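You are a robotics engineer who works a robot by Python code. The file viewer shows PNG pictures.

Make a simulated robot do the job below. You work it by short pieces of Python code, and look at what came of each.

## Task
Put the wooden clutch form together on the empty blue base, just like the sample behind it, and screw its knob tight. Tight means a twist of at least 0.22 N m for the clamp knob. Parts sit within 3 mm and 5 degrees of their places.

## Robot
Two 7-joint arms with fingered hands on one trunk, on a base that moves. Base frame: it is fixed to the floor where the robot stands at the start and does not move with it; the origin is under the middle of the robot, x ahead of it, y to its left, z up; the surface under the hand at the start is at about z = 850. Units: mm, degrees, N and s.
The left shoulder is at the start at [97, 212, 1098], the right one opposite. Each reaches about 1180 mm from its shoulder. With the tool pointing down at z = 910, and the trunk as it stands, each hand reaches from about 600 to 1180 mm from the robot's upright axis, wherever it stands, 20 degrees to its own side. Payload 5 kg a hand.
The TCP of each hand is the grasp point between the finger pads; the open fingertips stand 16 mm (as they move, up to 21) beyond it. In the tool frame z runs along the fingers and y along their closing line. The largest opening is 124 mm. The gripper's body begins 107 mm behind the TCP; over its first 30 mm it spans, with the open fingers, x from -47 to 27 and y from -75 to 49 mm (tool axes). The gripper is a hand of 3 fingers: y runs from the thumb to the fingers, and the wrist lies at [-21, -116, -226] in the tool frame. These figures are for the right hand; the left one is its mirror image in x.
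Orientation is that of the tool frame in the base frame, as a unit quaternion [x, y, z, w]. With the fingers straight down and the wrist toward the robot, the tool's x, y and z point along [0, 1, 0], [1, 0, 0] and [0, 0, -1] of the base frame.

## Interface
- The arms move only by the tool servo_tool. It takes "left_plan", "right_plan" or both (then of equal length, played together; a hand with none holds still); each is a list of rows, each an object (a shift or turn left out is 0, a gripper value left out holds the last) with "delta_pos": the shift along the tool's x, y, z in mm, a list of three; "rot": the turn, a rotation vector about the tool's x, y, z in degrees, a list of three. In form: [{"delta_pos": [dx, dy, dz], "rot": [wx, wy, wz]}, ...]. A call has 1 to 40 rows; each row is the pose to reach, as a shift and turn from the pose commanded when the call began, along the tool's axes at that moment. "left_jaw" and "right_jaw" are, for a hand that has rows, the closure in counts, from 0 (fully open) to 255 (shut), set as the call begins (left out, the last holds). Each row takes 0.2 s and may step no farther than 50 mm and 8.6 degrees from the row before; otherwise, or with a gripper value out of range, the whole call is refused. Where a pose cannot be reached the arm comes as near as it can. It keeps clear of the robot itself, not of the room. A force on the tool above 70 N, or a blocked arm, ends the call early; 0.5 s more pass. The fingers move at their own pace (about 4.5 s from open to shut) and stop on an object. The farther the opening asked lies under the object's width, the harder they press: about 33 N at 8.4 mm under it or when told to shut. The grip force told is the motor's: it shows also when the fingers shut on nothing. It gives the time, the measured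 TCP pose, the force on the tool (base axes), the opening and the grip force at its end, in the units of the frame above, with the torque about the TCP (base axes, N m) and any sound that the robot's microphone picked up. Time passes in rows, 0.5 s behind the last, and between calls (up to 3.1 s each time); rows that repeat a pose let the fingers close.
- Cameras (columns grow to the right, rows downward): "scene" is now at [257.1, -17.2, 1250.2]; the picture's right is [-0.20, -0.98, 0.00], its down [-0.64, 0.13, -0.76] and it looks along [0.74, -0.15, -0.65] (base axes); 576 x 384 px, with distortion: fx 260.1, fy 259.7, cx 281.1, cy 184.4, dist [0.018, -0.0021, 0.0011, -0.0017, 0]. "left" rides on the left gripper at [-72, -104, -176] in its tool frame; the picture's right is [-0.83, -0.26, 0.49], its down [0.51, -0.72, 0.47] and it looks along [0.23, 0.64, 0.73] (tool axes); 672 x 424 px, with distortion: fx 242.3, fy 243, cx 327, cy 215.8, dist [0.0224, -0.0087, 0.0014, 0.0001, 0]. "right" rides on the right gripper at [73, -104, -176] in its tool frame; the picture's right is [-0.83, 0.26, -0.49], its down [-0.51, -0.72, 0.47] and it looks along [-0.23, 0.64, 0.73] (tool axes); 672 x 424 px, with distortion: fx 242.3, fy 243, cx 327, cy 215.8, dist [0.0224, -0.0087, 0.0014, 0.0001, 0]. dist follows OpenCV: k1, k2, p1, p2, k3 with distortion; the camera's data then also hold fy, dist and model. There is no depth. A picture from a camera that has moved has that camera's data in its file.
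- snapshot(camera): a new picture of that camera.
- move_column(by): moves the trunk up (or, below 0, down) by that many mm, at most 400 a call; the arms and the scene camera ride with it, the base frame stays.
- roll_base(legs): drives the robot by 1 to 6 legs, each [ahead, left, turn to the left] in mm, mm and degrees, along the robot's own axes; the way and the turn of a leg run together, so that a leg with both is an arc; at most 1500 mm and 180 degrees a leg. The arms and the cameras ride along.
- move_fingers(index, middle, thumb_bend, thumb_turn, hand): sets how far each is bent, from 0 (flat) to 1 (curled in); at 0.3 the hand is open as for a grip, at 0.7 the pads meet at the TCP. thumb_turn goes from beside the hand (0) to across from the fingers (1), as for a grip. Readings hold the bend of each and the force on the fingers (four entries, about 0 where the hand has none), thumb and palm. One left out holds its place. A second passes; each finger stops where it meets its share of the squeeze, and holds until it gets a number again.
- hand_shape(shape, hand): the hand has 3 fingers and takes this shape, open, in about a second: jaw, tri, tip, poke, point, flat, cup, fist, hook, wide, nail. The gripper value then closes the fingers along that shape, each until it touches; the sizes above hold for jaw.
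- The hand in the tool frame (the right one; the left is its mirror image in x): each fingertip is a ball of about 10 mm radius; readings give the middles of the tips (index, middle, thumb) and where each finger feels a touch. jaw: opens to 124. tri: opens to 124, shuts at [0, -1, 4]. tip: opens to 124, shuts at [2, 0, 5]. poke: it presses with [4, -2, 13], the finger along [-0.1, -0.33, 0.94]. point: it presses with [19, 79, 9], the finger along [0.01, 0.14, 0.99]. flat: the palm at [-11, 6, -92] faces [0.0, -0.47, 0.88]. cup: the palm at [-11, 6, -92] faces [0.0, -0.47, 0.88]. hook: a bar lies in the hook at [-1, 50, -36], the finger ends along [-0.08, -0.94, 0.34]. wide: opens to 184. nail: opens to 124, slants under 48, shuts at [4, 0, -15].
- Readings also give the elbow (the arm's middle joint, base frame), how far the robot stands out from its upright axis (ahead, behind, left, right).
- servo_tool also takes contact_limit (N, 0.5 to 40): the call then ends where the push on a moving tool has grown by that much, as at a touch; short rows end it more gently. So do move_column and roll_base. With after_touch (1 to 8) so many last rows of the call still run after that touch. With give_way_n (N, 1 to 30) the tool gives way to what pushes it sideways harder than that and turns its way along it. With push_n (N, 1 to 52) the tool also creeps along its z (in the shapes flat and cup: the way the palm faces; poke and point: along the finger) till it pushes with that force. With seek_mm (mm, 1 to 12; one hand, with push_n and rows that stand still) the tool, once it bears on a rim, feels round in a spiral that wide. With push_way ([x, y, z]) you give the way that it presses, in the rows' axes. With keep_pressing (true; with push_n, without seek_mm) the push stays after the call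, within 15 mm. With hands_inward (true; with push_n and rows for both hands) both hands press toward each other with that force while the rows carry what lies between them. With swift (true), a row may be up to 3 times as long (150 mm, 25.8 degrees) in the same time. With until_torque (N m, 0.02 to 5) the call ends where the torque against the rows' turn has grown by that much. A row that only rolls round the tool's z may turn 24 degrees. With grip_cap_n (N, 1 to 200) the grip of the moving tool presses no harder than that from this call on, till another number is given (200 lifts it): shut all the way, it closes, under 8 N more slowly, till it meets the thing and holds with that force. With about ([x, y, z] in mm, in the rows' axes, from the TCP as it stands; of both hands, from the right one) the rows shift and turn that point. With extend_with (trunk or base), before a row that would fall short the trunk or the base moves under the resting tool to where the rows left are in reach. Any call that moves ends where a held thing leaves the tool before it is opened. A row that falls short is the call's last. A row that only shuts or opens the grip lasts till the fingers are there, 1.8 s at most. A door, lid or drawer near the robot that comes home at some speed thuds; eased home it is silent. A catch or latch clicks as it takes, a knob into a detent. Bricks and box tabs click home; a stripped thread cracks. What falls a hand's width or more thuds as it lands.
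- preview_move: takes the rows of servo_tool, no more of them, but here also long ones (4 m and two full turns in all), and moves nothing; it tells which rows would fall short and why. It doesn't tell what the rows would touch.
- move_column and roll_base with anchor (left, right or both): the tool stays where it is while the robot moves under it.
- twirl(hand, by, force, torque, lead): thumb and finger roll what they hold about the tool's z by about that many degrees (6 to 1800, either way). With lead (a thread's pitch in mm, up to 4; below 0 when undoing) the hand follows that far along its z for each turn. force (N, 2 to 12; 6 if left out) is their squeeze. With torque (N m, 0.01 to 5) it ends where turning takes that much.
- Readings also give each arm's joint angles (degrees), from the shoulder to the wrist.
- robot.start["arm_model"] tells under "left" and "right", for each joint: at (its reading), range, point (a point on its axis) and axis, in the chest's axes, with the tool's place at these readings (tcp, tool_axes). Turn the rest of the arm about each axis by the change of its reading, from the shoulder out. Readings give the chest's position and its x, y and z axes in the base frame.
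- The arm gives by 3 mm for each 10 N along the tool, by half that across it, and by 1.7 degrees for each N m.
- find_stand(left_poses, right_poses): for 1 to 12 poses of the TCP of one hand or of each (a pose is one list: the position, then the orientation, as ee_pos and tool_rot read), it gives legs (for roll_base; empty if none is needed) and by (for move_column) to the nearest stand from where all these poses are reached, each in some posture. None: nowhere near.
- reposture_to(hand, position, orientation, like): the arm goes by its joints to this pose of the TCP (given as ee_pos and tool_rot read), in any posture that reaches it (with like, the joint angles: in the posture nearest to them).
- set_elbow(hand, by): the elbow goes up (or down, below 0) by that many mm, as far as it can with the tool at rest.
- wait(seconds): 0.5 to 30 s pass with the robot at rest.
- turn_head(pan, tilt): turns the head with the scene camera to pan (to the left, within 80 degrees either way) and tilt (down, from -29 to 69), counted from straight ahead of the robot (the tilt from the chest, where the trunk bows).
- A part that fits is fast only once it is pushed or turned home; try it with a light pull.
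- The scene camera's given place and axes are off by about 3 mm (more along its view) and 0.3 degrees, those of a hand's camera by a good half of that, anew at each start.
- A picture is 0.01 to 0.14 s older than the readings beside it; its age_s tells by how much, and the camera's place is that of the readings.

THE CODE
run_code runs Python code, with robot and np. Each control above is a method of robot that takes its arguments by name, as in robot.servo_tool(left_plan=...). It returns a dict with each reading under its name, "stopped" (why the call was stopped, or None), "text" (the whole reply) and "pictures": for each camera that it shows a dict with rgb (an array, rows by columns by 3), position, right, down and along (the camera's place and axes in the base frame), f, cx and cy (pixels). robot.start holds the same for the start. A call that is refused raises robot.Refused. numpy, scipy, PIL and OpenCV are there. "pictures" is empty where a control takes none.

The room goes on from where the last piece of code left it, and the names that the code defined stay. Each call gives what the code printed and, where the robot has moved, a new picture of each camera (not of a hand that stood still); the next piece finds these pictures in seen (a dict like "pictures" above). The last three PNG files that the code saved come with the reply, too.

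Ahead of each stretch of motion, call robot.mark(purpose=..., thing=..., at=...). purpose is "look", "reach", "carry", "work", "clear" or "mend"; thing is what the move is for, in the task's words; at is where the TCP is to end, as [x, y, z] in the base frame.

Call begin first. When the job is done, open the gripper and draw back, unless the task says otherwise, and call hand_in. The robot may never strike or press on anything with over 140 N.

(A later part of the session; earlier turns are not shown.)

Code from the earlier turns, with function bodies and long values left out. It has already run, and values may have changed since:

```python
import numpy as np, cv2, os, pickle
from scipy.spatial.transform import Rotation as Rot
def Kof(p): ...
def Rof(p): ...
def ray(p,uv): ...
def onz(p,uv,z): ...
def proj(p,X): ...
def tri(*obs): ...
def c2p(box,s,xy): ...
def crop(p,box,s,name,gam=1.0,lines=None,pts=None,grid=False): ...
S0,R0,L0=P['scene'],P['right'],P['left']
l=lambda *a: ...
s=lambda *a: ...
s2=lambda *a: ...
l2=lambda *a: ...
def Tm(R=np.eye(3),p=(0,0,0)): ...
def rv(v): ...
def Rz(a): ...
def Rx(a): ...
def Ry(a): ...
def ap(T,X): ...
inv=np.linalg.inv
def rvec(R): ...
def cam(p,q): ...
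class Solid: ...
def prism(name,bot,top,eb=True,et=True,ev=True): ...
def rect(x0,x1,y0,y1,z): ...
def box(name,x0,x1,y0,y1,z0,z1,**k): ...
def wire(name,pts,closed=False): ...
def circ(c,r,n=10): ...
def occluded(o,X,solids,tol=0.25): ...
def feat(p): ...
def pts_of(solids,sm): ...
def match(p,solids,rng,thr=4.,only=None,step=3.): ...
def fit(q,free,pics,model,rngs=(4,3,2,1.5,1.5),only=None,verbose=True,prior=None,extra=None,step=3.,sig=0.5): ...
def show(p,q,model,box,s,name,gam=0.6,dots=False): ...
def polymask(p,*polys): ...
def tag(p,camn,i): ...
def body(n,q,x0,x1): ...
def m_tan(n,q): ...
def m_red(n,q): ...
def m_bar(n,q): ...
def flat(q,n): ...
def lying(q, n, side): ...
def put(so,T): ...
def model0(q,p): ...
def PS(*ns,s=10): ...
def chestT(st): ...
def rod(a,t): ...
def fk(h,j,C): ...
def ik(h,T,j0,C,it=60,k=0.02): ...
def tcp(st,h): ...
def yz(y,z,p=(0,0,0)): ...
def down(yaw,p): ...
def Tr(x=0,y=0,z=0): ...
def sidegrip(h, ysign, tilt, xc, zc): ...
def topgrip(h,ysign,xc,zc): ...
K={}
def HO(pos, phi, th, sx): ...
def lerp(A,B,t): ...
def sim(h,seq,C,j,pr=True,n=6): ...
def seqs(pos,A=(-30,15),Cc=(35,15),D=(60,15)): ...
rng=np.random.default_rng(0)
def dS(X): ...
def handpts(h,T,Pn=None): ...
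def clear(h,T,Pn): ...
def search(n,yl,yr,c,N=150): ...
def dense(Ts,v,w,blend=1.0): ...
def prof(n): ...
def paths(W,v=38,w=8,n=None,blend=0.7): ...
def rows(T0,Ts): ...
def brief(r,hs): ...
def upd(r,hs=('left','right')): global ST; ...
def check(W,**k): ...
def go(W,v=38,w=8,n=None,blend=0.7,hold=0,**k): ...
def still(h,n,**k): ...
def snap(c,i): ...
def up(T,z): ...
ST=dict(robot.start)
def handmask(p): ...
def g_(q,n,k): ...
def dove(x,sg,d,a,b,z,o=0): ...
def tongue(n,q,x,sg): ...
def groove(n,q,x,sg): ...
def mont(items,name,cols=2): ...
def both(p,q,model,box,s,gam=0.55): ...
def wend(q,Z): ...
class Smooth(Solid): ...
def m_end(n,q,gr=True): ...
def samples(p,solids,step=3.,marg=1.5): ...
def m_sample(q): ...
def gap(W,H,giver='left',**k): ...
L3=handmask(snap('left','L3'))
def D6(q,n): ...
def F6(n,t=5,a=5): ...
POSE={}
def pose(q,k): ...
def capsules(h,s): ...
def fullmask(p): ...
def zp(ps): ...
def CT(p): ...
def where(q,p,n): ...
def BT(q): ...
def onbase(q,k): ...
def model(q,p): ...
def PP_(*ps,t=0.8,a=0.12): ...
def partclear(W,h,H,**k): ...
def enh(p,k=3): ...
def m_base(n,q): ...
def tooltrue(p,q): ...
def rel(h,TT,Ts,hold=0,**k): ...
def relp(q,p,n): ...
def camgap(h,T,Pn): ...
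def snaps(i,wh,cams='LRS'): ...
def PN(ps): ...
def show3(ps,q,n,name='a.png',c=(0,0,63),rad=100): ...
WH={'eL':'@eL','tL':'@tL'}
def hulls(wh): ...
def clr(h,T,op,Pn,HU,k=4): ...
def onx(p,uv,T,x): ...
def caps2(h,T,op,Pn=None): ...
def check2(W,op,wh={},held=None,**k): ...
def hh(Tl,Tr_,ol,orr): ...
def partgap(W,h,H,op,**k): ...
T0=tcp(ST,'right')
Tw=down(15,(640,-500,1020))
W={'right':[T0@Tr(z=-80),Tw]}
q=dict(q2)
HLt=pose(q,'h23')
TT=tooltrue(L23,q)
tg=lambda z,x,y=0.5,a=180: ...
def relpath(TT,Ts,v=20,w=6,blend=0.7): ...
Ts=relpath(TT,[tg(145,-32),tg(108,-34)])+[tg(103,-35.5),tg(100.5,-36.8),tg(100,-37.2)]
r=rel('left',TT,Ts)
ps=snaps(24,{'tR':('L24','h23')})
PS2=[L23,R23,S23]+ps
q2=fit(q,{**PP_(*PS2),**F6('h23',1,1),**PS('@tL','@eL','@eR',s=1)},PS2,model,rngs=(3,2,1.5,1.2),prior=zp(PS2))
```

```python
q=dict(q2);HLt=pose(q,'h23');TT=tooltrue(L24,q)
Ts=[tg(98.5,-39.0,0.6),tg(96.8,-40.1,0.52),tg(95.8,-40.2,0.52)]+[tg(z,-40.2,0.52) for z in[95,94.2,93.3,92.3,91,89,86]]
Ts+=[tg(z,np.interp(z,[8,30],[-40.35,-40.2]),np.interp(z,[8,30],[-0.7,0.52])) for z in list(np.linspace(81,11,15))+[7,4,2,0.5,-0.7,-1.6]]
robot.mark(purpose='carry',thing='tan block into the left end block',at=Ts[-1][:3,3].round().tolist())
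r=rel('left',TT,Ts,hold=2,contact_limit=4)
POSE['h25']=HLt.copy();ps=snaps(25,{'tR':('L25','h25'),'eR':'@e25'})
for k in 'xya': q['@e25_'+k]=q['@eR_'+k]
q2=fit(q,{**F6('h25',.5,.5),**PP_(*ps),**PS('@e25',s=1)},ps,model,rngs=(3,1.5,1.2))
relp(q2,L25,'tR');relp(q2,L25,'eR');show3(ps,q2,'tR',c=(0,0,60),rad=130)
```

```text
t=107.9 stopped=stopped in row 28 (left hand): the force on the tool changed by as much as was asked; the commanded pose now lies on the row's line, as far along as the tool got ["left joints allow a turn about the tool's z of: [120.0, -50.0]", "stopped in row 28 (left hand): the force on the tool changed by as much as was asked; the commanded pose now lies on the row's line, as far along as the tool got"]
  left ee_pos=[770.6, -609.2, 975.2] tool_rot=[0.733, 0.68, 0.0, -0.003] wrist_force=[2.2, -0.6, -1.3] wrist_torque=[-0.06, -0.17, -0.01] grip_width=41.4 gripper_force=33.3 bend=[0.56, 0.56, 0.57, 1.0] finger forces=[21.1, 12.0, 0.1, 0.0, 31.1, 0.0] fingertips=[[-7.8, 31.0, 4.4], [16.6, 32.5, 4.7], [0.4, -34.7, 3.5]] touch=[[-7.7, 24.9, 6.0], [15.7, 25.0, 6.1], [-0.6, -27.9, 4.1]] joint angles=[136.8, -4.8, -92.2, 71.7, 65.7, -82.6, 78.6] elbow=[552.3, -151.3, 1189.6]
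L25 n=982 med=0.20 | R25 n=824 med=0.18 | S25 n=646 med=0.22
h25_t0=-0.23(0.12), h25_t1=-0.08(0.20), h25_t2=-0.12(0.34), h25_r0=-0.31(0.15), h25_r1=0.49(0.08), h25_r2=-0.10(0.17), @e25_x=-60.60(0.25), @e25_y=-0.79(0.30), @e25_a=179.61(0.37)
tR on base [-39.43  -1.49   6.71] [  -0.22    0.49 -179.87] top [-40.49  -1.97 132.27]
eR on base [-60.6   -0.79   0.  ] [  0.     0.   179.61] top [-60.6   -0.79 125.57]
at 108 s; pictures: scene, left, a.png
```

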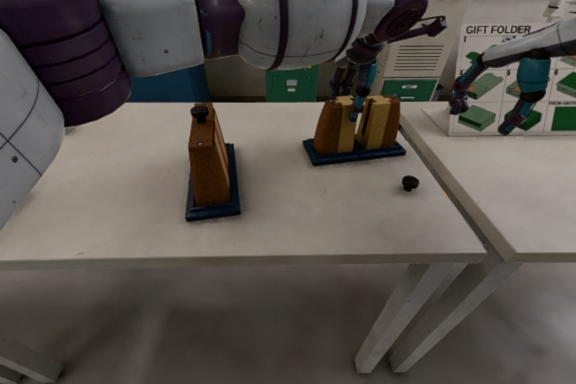

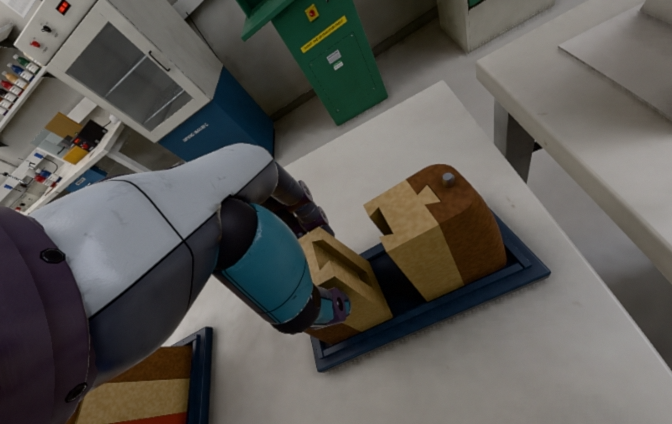

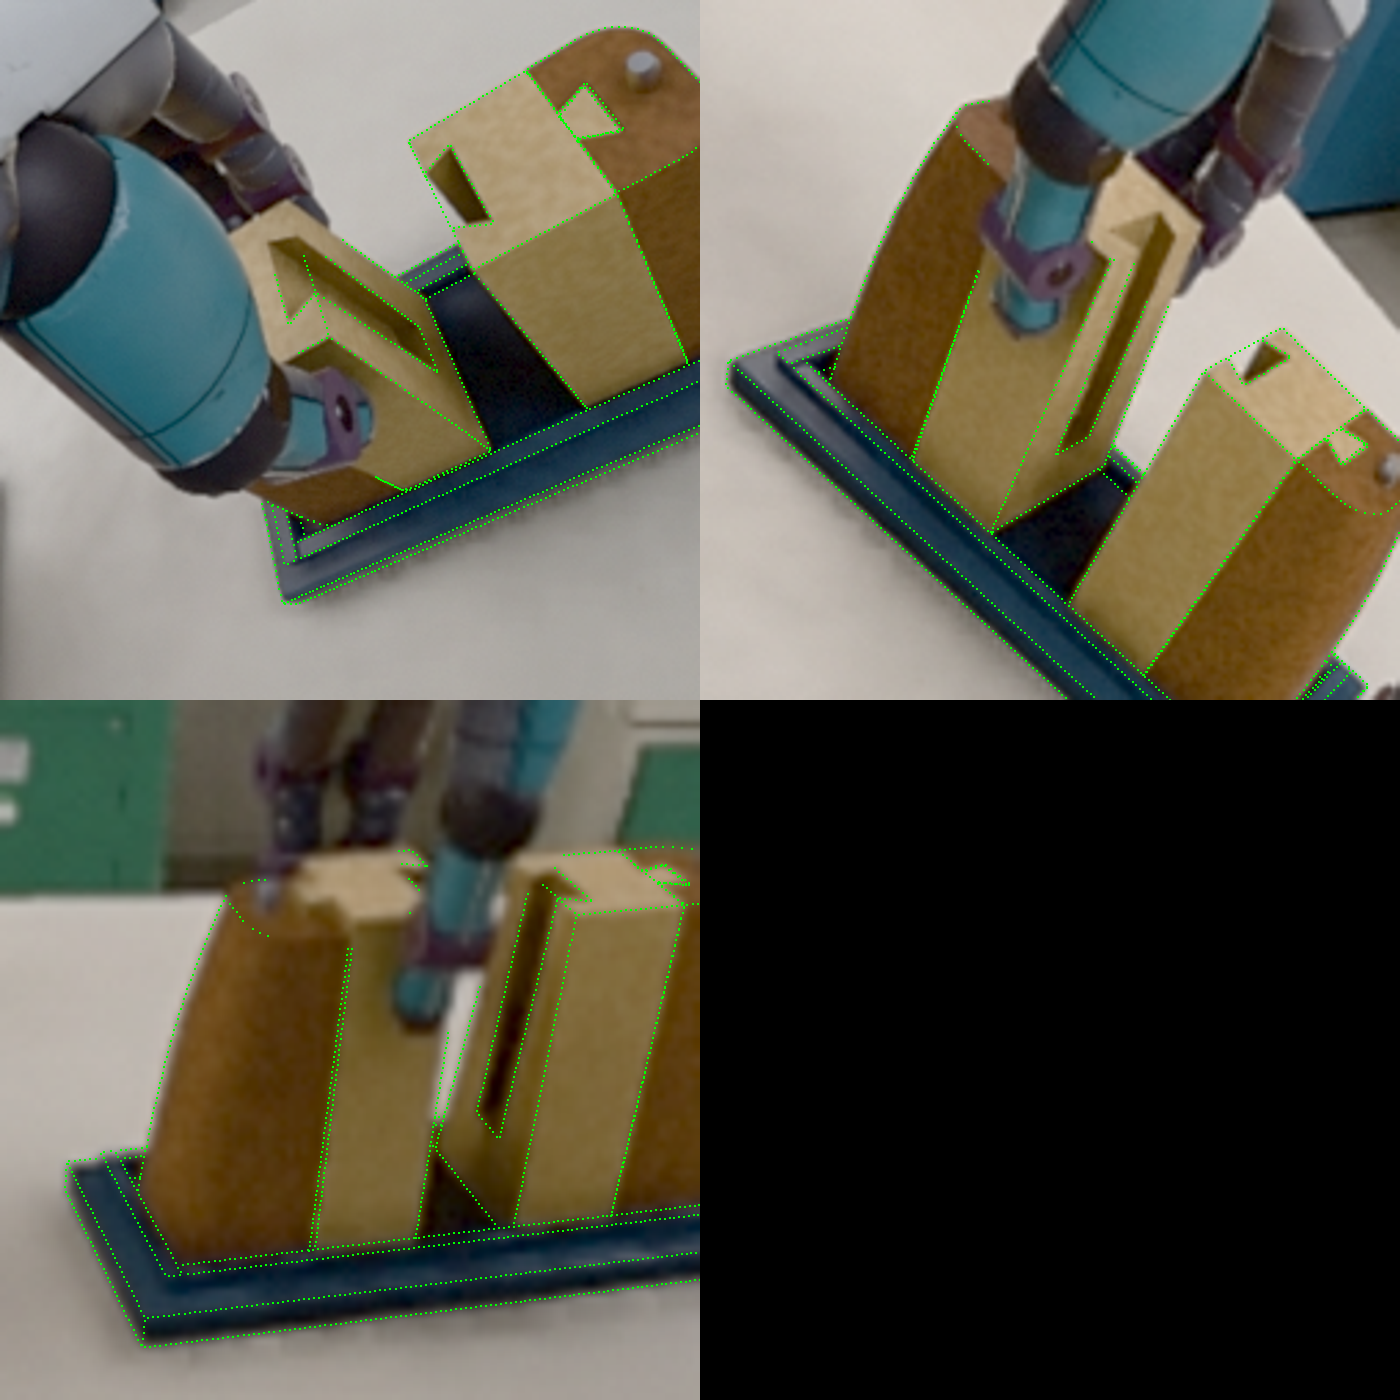

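```python
q=dict(q2);TT=tooltrue(L25,q)
def sh(TT,dx,dy,dz): return Tm(p=BT(q)[:3,:3]@np.array([dx,dy,dz]))@TT
Ts=[sh(TT,0,0.9,-0.6),sh(TT,0,1.3,-2),sh(TT,0,1.4,-3.8),sh(TT,0,1.4,-5.4),sh(TT,0,1.4,-6.7),sh(TT,0,1.4,-7.7),sh(TT,0,1.4,-8.4)]
r=rel('left',TT,Ts,hold=2,contact_limit=5)
POSE['h26']=pose(q,'h25');ps=snaps(26,{'tR':('L26','h26'),'eR':'@e26'})
for k in 'xya': q['@e26_'+k]=q['@e25_'+k]
q2=fit(q,{**F6('h26',.5,.5),**PP_(*ps),**PS('@e26',s=1)},ps,model,rngs=(3,1.5,1.2))
relp(q2,L26,'tR');relp(q2,L26,'eR');show3(ps,q2,'tR',c=(0,0,60),rad=130)
```

```text
t=110.1 stopped=stopped in row 9 (left hand): the force on the tool changed by as much as was asked; the commanded pose now lies on the row's line, as far along as the tool got ["left joints allow a turn about the tool's z of: [120.0, -50.0]", "stopped in row 9 (left hand): the force on the tool changed by as much as was asked; the commanded pose now lies on the row's line, as far along as the tool got"]
  left ee_pos=[770.6, -610.5, 969.1] tool_rot=[0.732, 0.681, 0.0, -0.004] wrist_force=[0.0, -0.1, -0.3] mean force=[-1.09, 0.6, 2.74] wrist_torque=[0.02, -0.1, -0.01] grip_width=41.4 gripper_force=33.4 bend=[0.56, 0.56, 0.57, 1.0] finger forces=[20.5, 11.7, 0.0, 0.0, 32.3, 0.0] fingertips=[[-7.8, 31.0, 4.4], [16.6, 32.5, 4.7], [0.4, -34.7, 3.5]] touch=[[-8.6, 24.6, 6.3], [15.9, 25.3, 5.7], [0.0, -28.2, 4.5]] joint angles=[136.3, -4.9, -92.3, 71.5, 65.4, -82.5, 78.6] elbow=[554.0, -152.6, 1185.7]
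L26 n=976 med=0.20 | R26 n=818 med=0.18 | S26 n=640 med=0.22
h26_t0=0.49(0.11), h26_t1=0.02(0.19), h26_t2=-0.17(0.32), h26_r0=0.19(0.15), h26_r1=-0.44(0.08), h26_r2=-0.12(0.17), @e26_x=-60.68(0.22), @e26_y=-0.54(0.25), @e26_a=179.95(0.36)
tR on base [-40.18  -0.95   0.5 ] [   0.06    0.03 -179.97] top [-40.23  -0.82 126.07]
eR on base [-60.68  -0.54   0.  ] [  0.     0.   179.95] top [-60.68  -0.54 125.57]
at 110 s; pictures: scene, left, a.png
```

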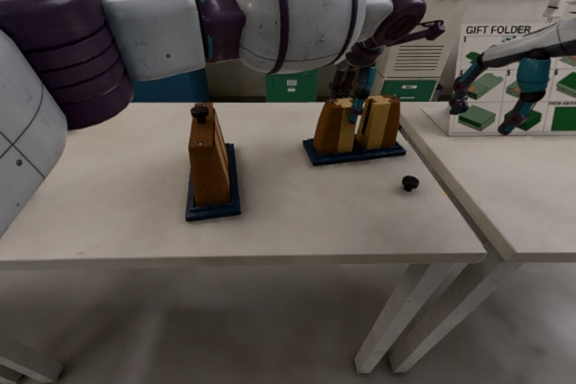

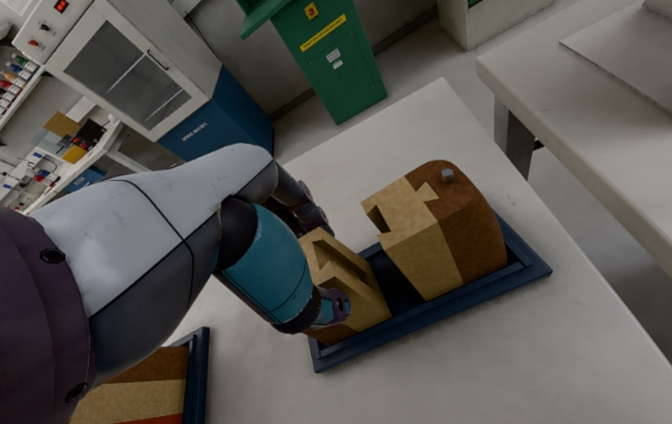

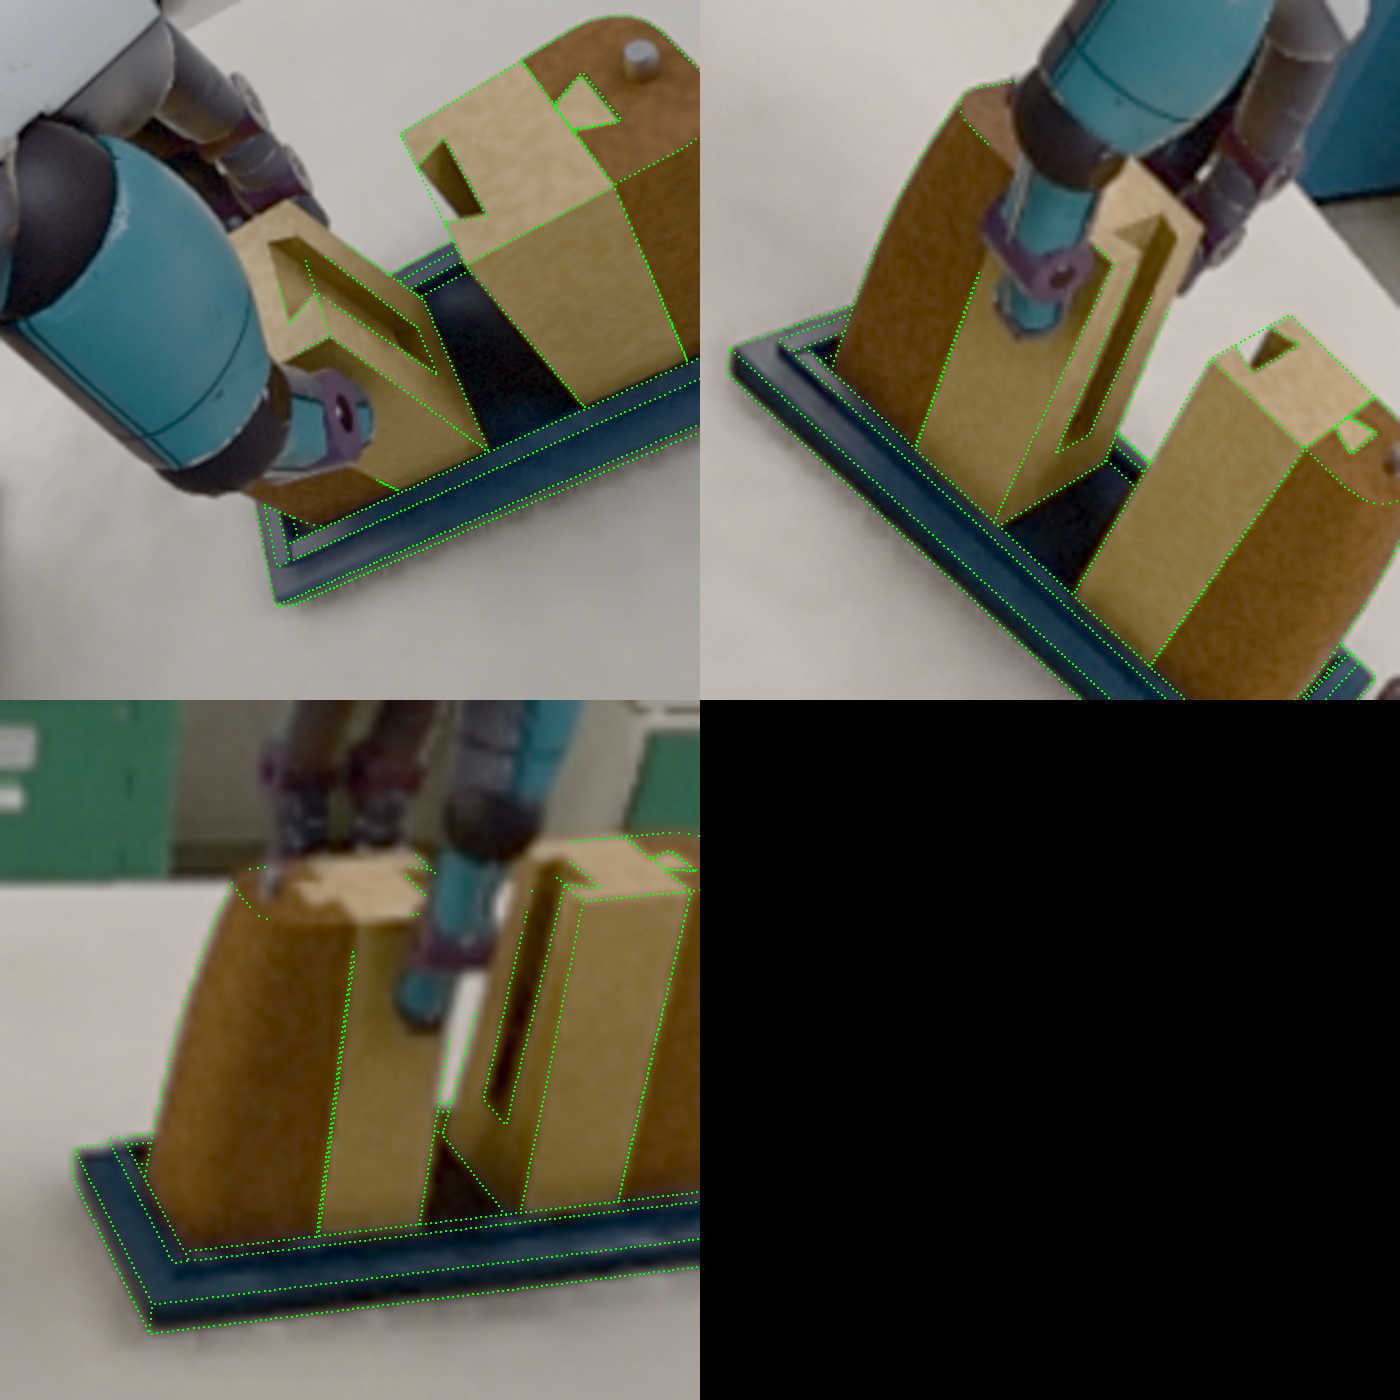

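```python
q=dict(q2);q.update({'@tR_x':-40.2,'@tR_y':-0.9,'@tR_a':180,'@eR_x':-60.6,'@eR_y':-0.55,'@eR_a':180});WH['tR']='@tR'
C=chestT(ST);jL=np.array(ST['left_joint angles']);jR=np.array(ST['right_joint angles'])
T0=tcp(ST,'left')
for tilt in(0,-12,-20):
    SGr=sidegrip('left',1,tilt,0.5,62);G=lying(q,'rd',1)@SGr;hov=up(G,65)
    v=lerp(T0,hov,0.5);v[:3,3]=(800,-200,1085)
    print(tilt);check2({'left':[up(T0,100),v,up(hov,40),G]},80)
SGr=sidegrip('left',1,-12,0.5,62);G=lying(q,'rd',1)@SGr;jp=ik('left',G,jL,C)[0];jk=ik('right',K['R key hi'][1],jR,C)[0]
HU=hulls({'rd':'gone'});out=[]
for i in range(500):
    pos=np.array([rng.uniform(620,900),rng.uniform(-520,-80),rng.uniform(950,1100)]);phi=rng.uniform(-70,-5);th=rng.uniform(0,50)
    Hh=Tm(Rz(phi)@Rx(th),pos);a=Hh@SGr;b=Hh@topgrip('right',1,0,99)
    if dS(ap(Hh,[[0,0,0],[0,0,128]])).min()<70: continue
    j1,e1,m1,P1=ik('left',a,jp,C,it=25);j2,e2,m2,P2=ik('right',b,jk,C,it=25)
    m=min(m1,m2,abs(j1[5])-15,abs(j2[5])-20)
    if e1+e2<2 and m>10:
        cl=min(clr('left',a,60,P1,HU)[0][1],clr('right',b,76,P2,HU)[0][1]);cg=min(camgap('left',a,P1),camgap('right',b,P2))
        if cl>40: out.append((np.abs(j1-jp).sum()+np.abs(j2-jk).sum()-10*min(m,22),np.round(pos),round(phi),round(th),round(m1),round(m2),cl,round(cg),np.round(j1),np.round(j2)))
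for o in sorted(out,key=lambda o:o[0])[:8]: print('   ',round(o[0]),*o[1:])
```

```text
0
rows 28 ['every row is in reach']
  left margin 4 camgap 51 [ 135.   61. -101.   99.   61. -105.  108.] [(('rd', 'thumb'), 10), (('rd', 'fing'), 11), (('tR', 'thumb'), 14), (('eR', 'fing'), 16), (('eR', 'thumb'), 17), (('ta', 'fing'), 21)]
-12
rows 28 ['every row is in reach']
  left margin 9 camgap 51 [ 129.   67.  -93.  107.   55. -100.  115.] [(('rd', 'thumb'), 10), (('rd', 'fing'), 11), (('tR', 'thumb'), 14), (('eR', 'fing'), 16), (('eR', 'thumb'), 17), (('ta', 'fing'), 20)]
-20
rows 28 ['every row is in reach']
  left margin 12 camgap 51 [124.  71. -89. 111.  50. -95. 120.] [(('rd', 'thumb'), 10), (('rd', 'fing'), 11), (('tR', 'thumb'), 14), (('eR', 'fing'), 16), (('eR', 'thumb'), 17), (('ta', 'fing'), 18)]
Traceback (most recent call last):
  File "code56", line 14, in <module>
    if dS(ap(Hh,[[0,0,0],[0,0,128]])).min()<70: continue
       ~~^^^^^^^^^^^^^^^^^^^^^^^^^^^^
  File "code11", line 5, in dS
    X=ap(Ts,X); d=np.maximum(np.abs(X-[0,0,75])-[112,35,75],0); d2=np.maximum(np.abs(X-[0,0,160])-[25,25,20],0)
TypeError: list indices must be integers or slices, not tuple
at 110 s; pictures: scene
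```

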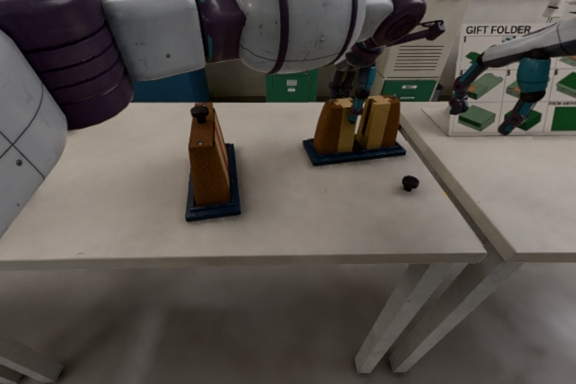

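```python
_TS=inv(flat(q,'S'))
def dS(X):
    X=ap(_TS,X); d=np.maximum(np.abs(X-[0,0,75])-[112,35,75],0); d2=np.maximum(np.abs(X-[0,0,160])-[25,25,20],0)
    return np.minimum(np.linalg.norm(d,axis=-1),np.linalg.norm(d2,axis=-1))
out=[]
for i in range(600):
    pos=np.array([rng.uniform(620,900),rng.uniform(-520,-80),rng.uniform(950,1100)]);phi=rng.uniform(-70,-5);th=rng.uniform(0,50)
    Hh=Tm(Rz(phi)@Rx(th),pos);a=Hh@SGr;b=Hh@topgrip('right',1,0,99)
    if dS(ap(Hh,[[0,0,0],[0,0,128]])).min()<70: continue
    j1,e1,m1,P1=ik('left',a,jp,C,it=25);j2,e2,m2,P2=ik('right',b,jk,C,it=25)
    m=min(m1,m2,abs(j1[5])-15,abs(j2[5])-20)
    if e1+e2<2 and m>5:
        cl=min(clr('left',a,60,P1,HU)[0][1],clr('right',b,76,P2,HU)[0][1]);cg=min(camgap('left',a,P1),camgap('right',b,P2))
        if cl>35: out.append((np.abs(j1-jp).sum()+np.abs(j2-jk).sum()-10*min(m,22),np.round(pos),round(phi),round(th),round(m1),round(m2),cl,round(cg),np.round(j1),np.round(j2)))
for o in sorted(out,key=lambda o:o[0])[:8]: print('   ',round(o[0]),*o[1:])
```

```text
240 [ 634. -229. 1093.] -6 29 14 16 92 56 [117.  66. -67. 130.  75. -30. 102.] [-37. 131.  96. 106. 142. -48. -38.]
    254 [ 738. -381. 1044.] -17 32 37 17 52 56 [115.  41. -69. 107.  85. -31.  79.] [-42. 122.  93.  97. 147. -50. -52.]
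    254 [ 750. -381. 1059.] -23 27 43 24 47 61 [111.  38. -63. 101. 104. -34.  59.] [-36. 123.  89.  98. 138. -48. -39.]
    277 [ 631. -362. 1088.] -5 33 16 10 83 40 [116.  45. -64. 128.  55. -46. 118.] [-38. 118.  94. 104. 154. -57. -54.]
    284 [ 633. -386. 1079.] -33 32 31 22 59 61 [113.  41. -63. 113. 105. -38.  62.] [-20. 108.  77. 122. 128. -34. -19.]
    289 [ 662. -367. 1075.] -34 30 35 25 66 66 [110.  41. -59. 109. 112. -41.  53.] [-21. 113.  78. 119. 123. -34. -14.]
    291 [ 758. -355. 1077.] -27 19 47 16 56 64 [104.  38. -53.  97. 116. -38.  48.] [-30. 131.  86.  95. 129. -51. -25.]
    300 [ 738. -369. 1084.] -18 22 38 19 69 57 [113.  43. -65. 106.  98. -26.  72.] [-33. 128.  90.  93. 138. -56. -38.]
at 110 s; pictures: none, as the robot has not moved
```

```python
hov=up(G,65);v=lerp(T0,hov,0.5);v[:3,3]=(800,-200,1090)
W={'left':[up(T0,100),v,up(hov,40),hov]}
if check2(W,84,v=45):
    robot.mark(purpose='clear',thing='tan block',at=up(T0,100)[:3,3].round().tolist())
    r=still('left',1,left_jaw=112)
    robot.mark(purpose='reach',thing='red key block',at=G[:3,3].round().tolist())
    if r['left_grip_width']>62: r=go(W,v=45,left_jaw=82)
    ps=snaps(27,{})
    q2=fit(q,{**PP_(*ps),**PS('@tL','@eL','@tR','@eR','rd','br',s=1)},ps,model,rngs=(3,2,1.5,1.2))
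    show(L27,q2,model,(200,100,560,400),3.5,'a.png');show3(ps[1:],q2,'tR','b.png',c=(-40,0,70),rad=150)
```

```text
rows 22 ['every row is in reach']
  left margin 9 camgap 51 [ 135.   67.  -93.  106.   58. -104.  112.] [(('eR', 'thumb'), 17), (('tR', 'thumb'), 17), (('rd', 'fing'), 23), (('Sk', 'thumb'), 28), (('rd', 'thumb'), 28), (('tL', 'fing'), 35)]
t=111.6 stopped=None ["left joints allow a turn about the tool's z of: [120.0, -50.0]"]
  left ee_pos=[770.5, -610.6, 968.9] tool_rot=[0.733, 0.68, -0.002, -0.006] wrist_force=[-0.9, 1.0, 0.6] mean force=[0.23, 0.07, 0.22] wrist_torque=[-0.02, -0.01, -0.01] grip_width=68.8 gripper_force=0.0 bend=[0.48, 0.47, 0.48, 1.0] finger forces=[0.0, 0.0, 0.0, 0.1, 0.0, 0.0] fingertips=[[-7.4, 43.5, 5.0], [15.7, 44.1, 4.4], [-0.6, -45.3, 4.2]] joint angles=[136.2, -4.9, -92.3, 71.5, 65.5, -82.5, 78.5] elbow=[554.0, -152.6, 1185.7]
t=116.3 stopped=None ["left joints allow a turn about the tool's z of: [260.0, -70.0]"]
  left ee_pos=[769.1, 186.3, 947.2] tool_rot=[0.155, 0.986, -0.011, 0.061] wrist_force=[-0.6, -0.3, -0.1] wrist_torque=[0.04, 0.0, 0.03] grip_width=82.8 gripper_force=0.0 bend=[0.43, 0.43, 0.44, 0.99] finger forces=[0.1, 0.1, 0.0, 0.0, 0.0, 0.0] fingertips=[[-7.1, 52.1, 4.6], [15.5, 51.2, 5.1], [0.9, -53.2, 4.6]] joint angles=[138.1, 66.9, -97.2, 105.9, 59.2, -101.9, 112.7] elbow=[339.7, 369.0, 1141.7]
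L27 n=284 med=0.13 | R27 n=906 med=0.17 | S27 n=732 med=0.19
@tL_x=40.42(0.23), @tL_y=-0.84(0.27), @tL_a=-0.03(0.36), @eL_x=60.37(0.23), @eL_y=-0.52(0.31), @eL_a=0.20(0.39), @tR_x=-40.51(0.19), @tR_y=-0.63(0.23), @tR_a=179.96(0.25), @eR_x=-60.67(0.23), @eR_y=-0.47(0.25), @eR_a=179.91(0.38), rd_x=706.27(0.46), rd_y=205.52(0.50), rd_a=-18.05(0.17), br_x=953.82(0.59), br_y=322.27(0.55), br_a=77.98(0.16)
at 116 s; pictures: scene, left, a.png, b.png
```

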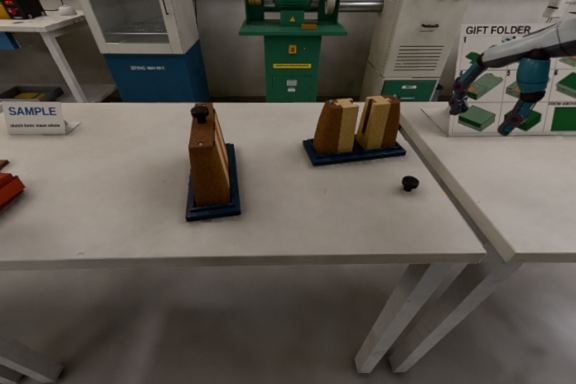

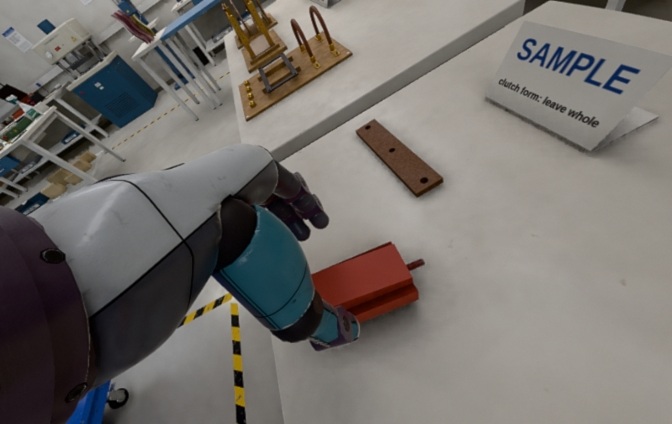

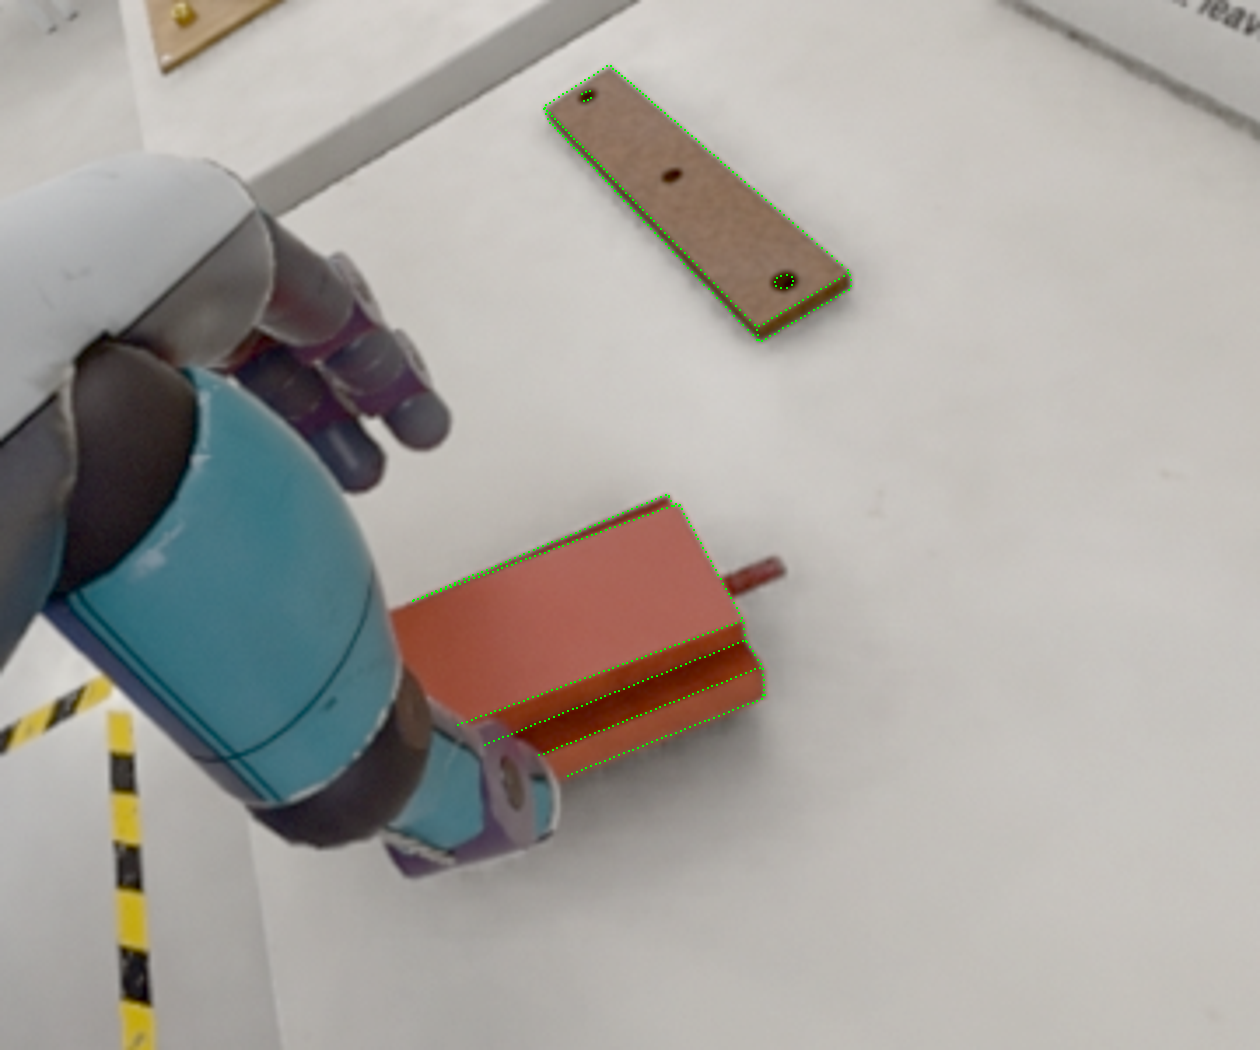

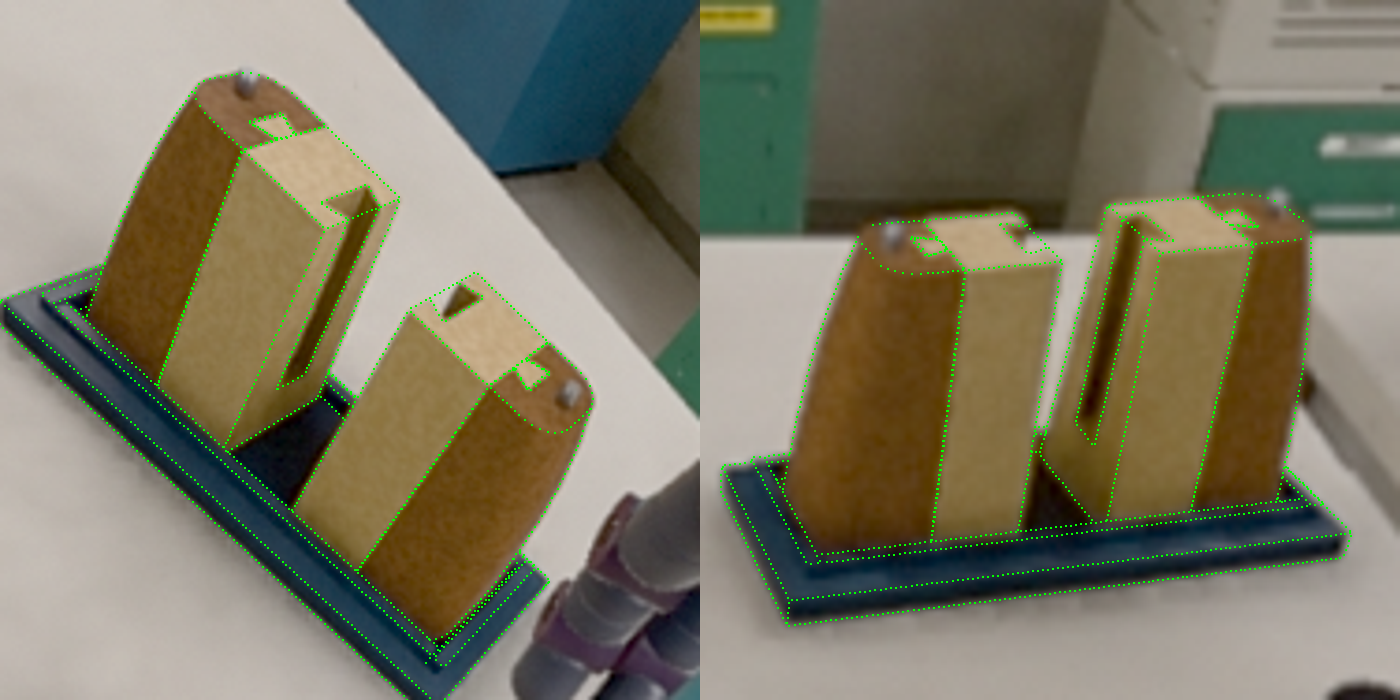

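```python
q=dict(q2);TT=tooltrue(L27,q);Lp=lying(q,'rd',1);SGr=Tr(y=-1)@sidegrip('left',1,-12,0.7,63);G=Lp@SGr
zz=np.arange(126,170,0.25);uv=proj(cam(L27,q),ap(Lp,np.c_[0*zz,0*zz,zz]));print('stud top',zz[np.linalg.norm(uv-c2p((200,100),3.5,(782,566)),axis=1).argmin()])
robot.mark(purpose='reach',thing='red key block',at=G[:3,3].round().tolist())
r=rel('left',TT,[lerp(TT,G,t) for t in prof(5)[0]])
if r['stopped'] is None and np.linalg.norm(r['left_wrist_force'])<3: r=still('left',1,left_jaw=255)
POSE['h28']=Lp.copy();ps=snaps(28,{'rd':'h28'},'LS')
q2=fit(q,{**F6('h28',3,3),**PN(ps)},ps,model,rngs=(4,2,1.5,1.2))
show3(ps[:1],q2,'rd')
HL=inv(tooltrue(L28,q2))@pose(q2,'h28');print(ap(inv(HL),[t for t in ST['left_touch'] if t]))
VR=np.array(rect(-30,30,-35,35,0)+rect(-30,30,-24,24,126)+[(0,0,155)])
Hh=Tm(Rz(-28)@Rx(24),(750,-410,1045));GR=topgrip('right',1,-0.5,99)
TLh=Hh@inv(HL);TRp=Hh@GR@Tr(z=-80);T0=tcp(ST,'left')
v=lerp(T0,TLh,0.55);v[:3,3]=(765,-170,1135)
W={'left':[up(T0,90),v,TLh],'right':[up(lerp(tcp(ST,'right'),TRp,0.6),50),TRp]}
check2(W,dict(left=52,right=72),{'rd':'gone'},{'left':(HL,VR)},v=42);gap(W,HL,v=42)
```

```text
stud top 147.25
t=117.8 stopped=None ["left joints allow a turn about the tool's z of: [270.0, -70.0]"]
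  left ee_pos=[770.7, 184.1, 887.9] tool_rot=[0.155, 0.986, -0.01, 0.062] wrist_force=[0.2, -0.6, -0.3] wrist_torque=[-0.02, 0.03, -0.01] grip_width=82.8 gripper_force=0.0 bend=[0.43, 0.43, 0.44, 0.99] finger forces=[0.0, 0.0, 0.1, 0.0, 0.1, 0.1] fingertips=[[-7.1, 52.1, 4.6], [15.5, 51.2, 5.1], [0.9, -53.2, 4.6]] joint angles=[134.2, 66.9, -99.7, 106.5, 56.6, -97.8, 116.4] elbow=[344.8, 369.0, 1127.2]
t=119.9 stopped=None ["left joints allow a turn about the tool's z of: [270.0, -70.0]"]
  left ee_pos=[770.4, 183.7, 888.0] tool_rot=[0.156, 0.986, -0.009, 0.062] wrist_force=[-0.1, 0.2, 0.4] mean force=[0.07, -0.12, -0.04] wrist_torque=[-0.05, 0.05, -0.05] grip_width=50.0 gripper_force=33.3 bend=[0.54, 0.53, 0.57, 1.0] finger forces=[18.8, 12.0, 0.1, 0.0, 30.4, 0.1] fingertips=[[-7.8, 35.0, 4.9], [16.1, 36.1, 4.9], [-1.0, -38.3, 3.6]] touch=[[-8.3, 29.0, 4.7], [16.4, 29.2, 4.7], [0.3, -30.9, 4.2]] joint angles=[134.2, 66.9, -99.6, 106.6, 56.6, -97.9, 116.4] elbow=[344.8, 369.0, 1127.2]
L28 n=265 med=0.13 | S28 n=714 med=0.19
h28_t0=-1.05(0.48), h28_t1=0.33(0.66), h28_t2=-0.31(0.32), h28_r0=0.07(0.70), h28_r1=0.45(0.40), h28_r2=-0.00(0.22)
[[ 29.68   4.04  72.64]
 [ 30.01  -1.25  48.51]
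 [-30.17   2.69  63.83]]
rows 20 ['every row is in reach']
  left margin 12 camgap 9 [103.  32. -53.  96. 106. -40.  51.] [(('Sk', 'part'), 11), (('ta', 'part'), 18), (('ta', 'elbow'), 29), (('Sk', 'arm'), 31), (('ta', 'fing'), 38), (('Sb', 'part'), 39)]
  right margin 26 camgap 60 [-25. 121.  83.  96. 138. -53. -33.] [(('tL', 'fing'), 57), (('eL', 'fing'), 81), (('tR', 'fing'), 85), (('eR', 'fing'), 98), (('kn', 'thumb'), 128), (('B_', 'fing'), 136)]
gap [917. 900. 866. 811. 750. 687. 626. 565. 505. 447. 390. 332. 273. 217. 163. 113.  70.  44.  31.  27.]
at 120 s; pictures: scene, left, a.png
```

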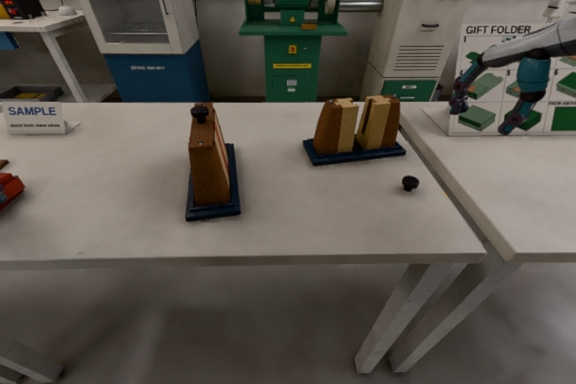

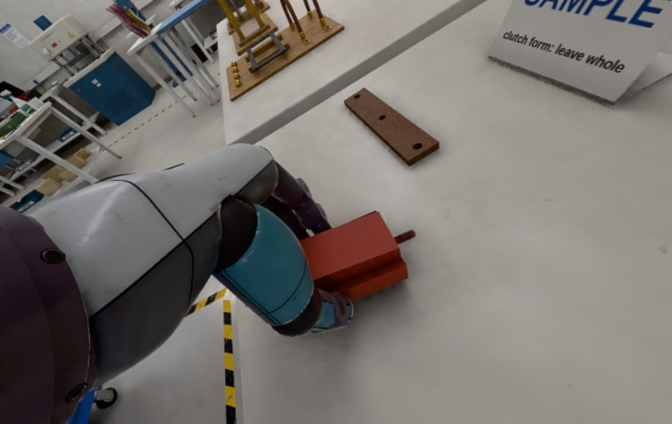

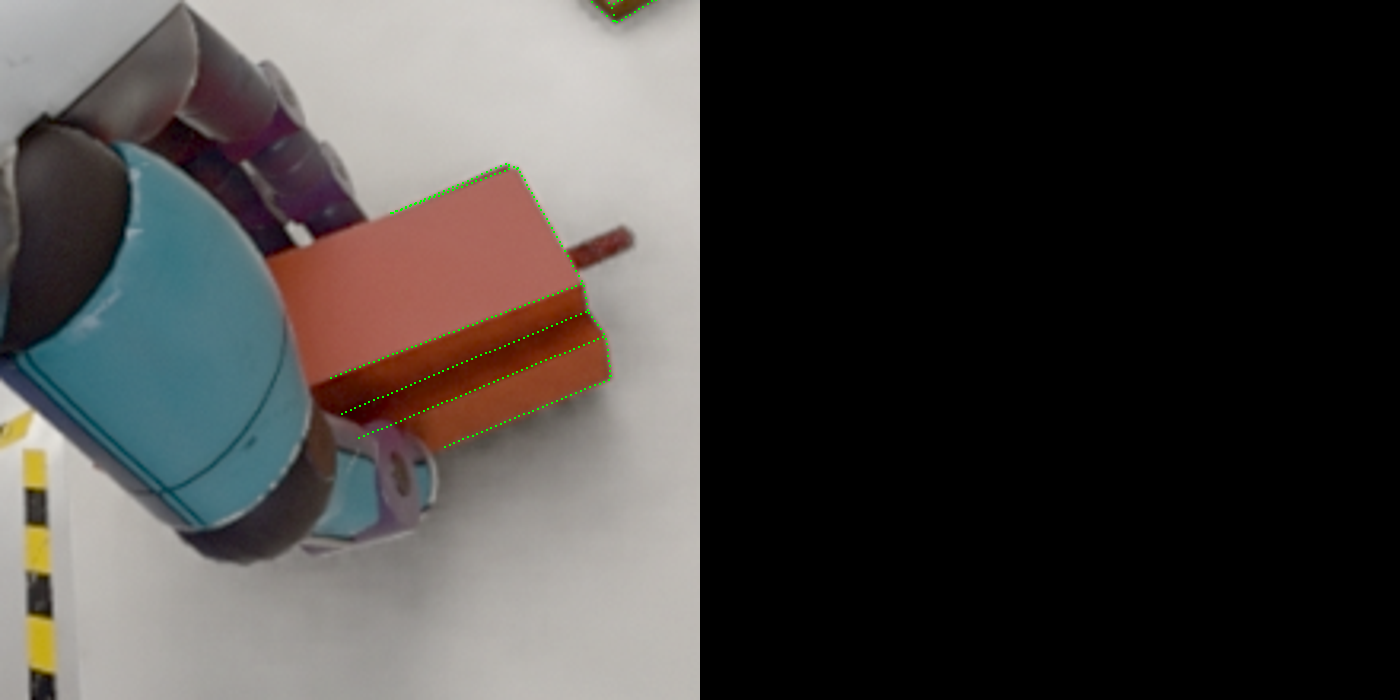

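```python
q=dict(q2)
Hh=Tm(Rz(-26)@Rx(27),(750,-405,1070))
TLh=Hh@inv(HL);TRp=Hh@GR@Tr(z=-78)
v=lerp(T0,TLh,0.55);v[:3,3]=(765,-160,1155)
W={'left':[up(T0,90),v,TLh],'right':[up(lerp(tcp(ST,'right'),TRp,0.6),50),TRp]}
if check2(W,dict(left=52,right=72),{'rd':'gone'},{'left':(HL,VR)},v=42):
    robot.mark(purpose='carry',thing='red key block',at=TLh[:3,3].round().tolist())
    r=go(W,v=42)
    ps=snaps(29,{'rd':'h29'});POSE['h29']=tooltrue(L29,q)@HL
    q2=fit(q,{**F6('h29'),**PP_(*ps)},ps,model,rngs=(5,3,2,1.5))
    print(inv(tooltrue(R29,q2))@pose(q2,'h29')@GR);show3(ps,q2,'rd')
    print(hh(tcp(ST,'left'),pose(q2,'h29')@GR,52,70))
```

```text
rows 20 ['every row is in reach']
  left margin 11 camgap 13 [106.  33. -55.  98. 102. -41.  57.] [(('ta', 'part'), 18), (('Sk', 'arm'), 21), (('Sk', 'part'), 29), (('ta', 'elbow'), 36), (('ta', 'fing'), 38), (('Sb', 'part'), 58)]
  right margin 23 camgap 59 [-26. 121.  86.  94. 141. -54. -37.] [(('tL', 'fing'), 58), (('eL', 'fing'), 82), (('tR', 'fing'), 87), (('eR', 'fing'), 99), (('kn', 'thumb'), 128), (('B_', 'fing'), 137)]
t=124.5 stopped=None ["left joints allow a turn about the tool's z of: [150.0, -160.0]", "right joints allow a turn about the tool's z of: [190.0, -110.0]"]
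  left ee_pos=[741.2, -424.9, 1127.9] tool_rot=[0.672, 0.417, -0.519, 0.325] wrist_force=[-0.2, 0.1, -3.3] wrist_torque=[0.02, -0.03, 0.02] grip_width=49.7 gripper_force=32.9 bend=[0.54, 0.54, 0.57, 1.0] finger forces=[19.3, 13.3, 0.0, 0.1, 32.6, 0.1] fingertips=[[-7.8, 35.0, 4.9], [15.6, 34.7, 4.0], [-0.6, -38.3, 3.9]] touch=[[-8.7, 29.0, 4.7], [15.8, 29.3, 4.0], [-1.5, -31.4, 3.6]] joint angles=[113.4, 36.1, -65.4, 97.8, 110.7, -33.6, 53.6] elbow=[511.5, 182.9, 1026.6]
  right ee_pos=[709.7, -478.0, 1233.4] tool_rot=[0.218, 0.948, 0.226, 0.053] wrist_force=[-0.5, -0.1, -0.1] wrist_torque=[-0.02, -0.02, -0.02] grip_width=71.4 gripper_force=0.0 bend=[0.47, 0.47, 0.48, 1.0] finger forces=[0.0, 0.0, 0.0, 0.1, 0.1, 0.0] fingertips=[[8.2, 46.0, 4.6], [-14.4, 45.6, 4.8], [-0.1, -46.6, 4.2]] joint angles=[-25.3, 121.1, 85.0, 94.6, 141.5, -53.6, -36.8] elbow=[273.5, -871.3, 1231.7]
L29 n=180 med=0.22 | R29 n=497 med=0.11 | S29 n=829 med=0.20
h29_t0=1.66(0.27), h29_t1=-2.27(0.18), h29_t2=0.96(0.30), h29_r0=-0.47(0.14), h29_r1=-0.17(0.14), h29_r2=0.48(0.17)
[[ 1.    0.   -0.   -0.1 ]
 [-0.    1.   -0.01 -3.75]
 [ 0.    0.01  1.   78.48]
 [ 0.    0.    0.    1.  ]]
(32, 'fing', 'fing')
at 124 s; pictures: scene, right, left, a.png
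```

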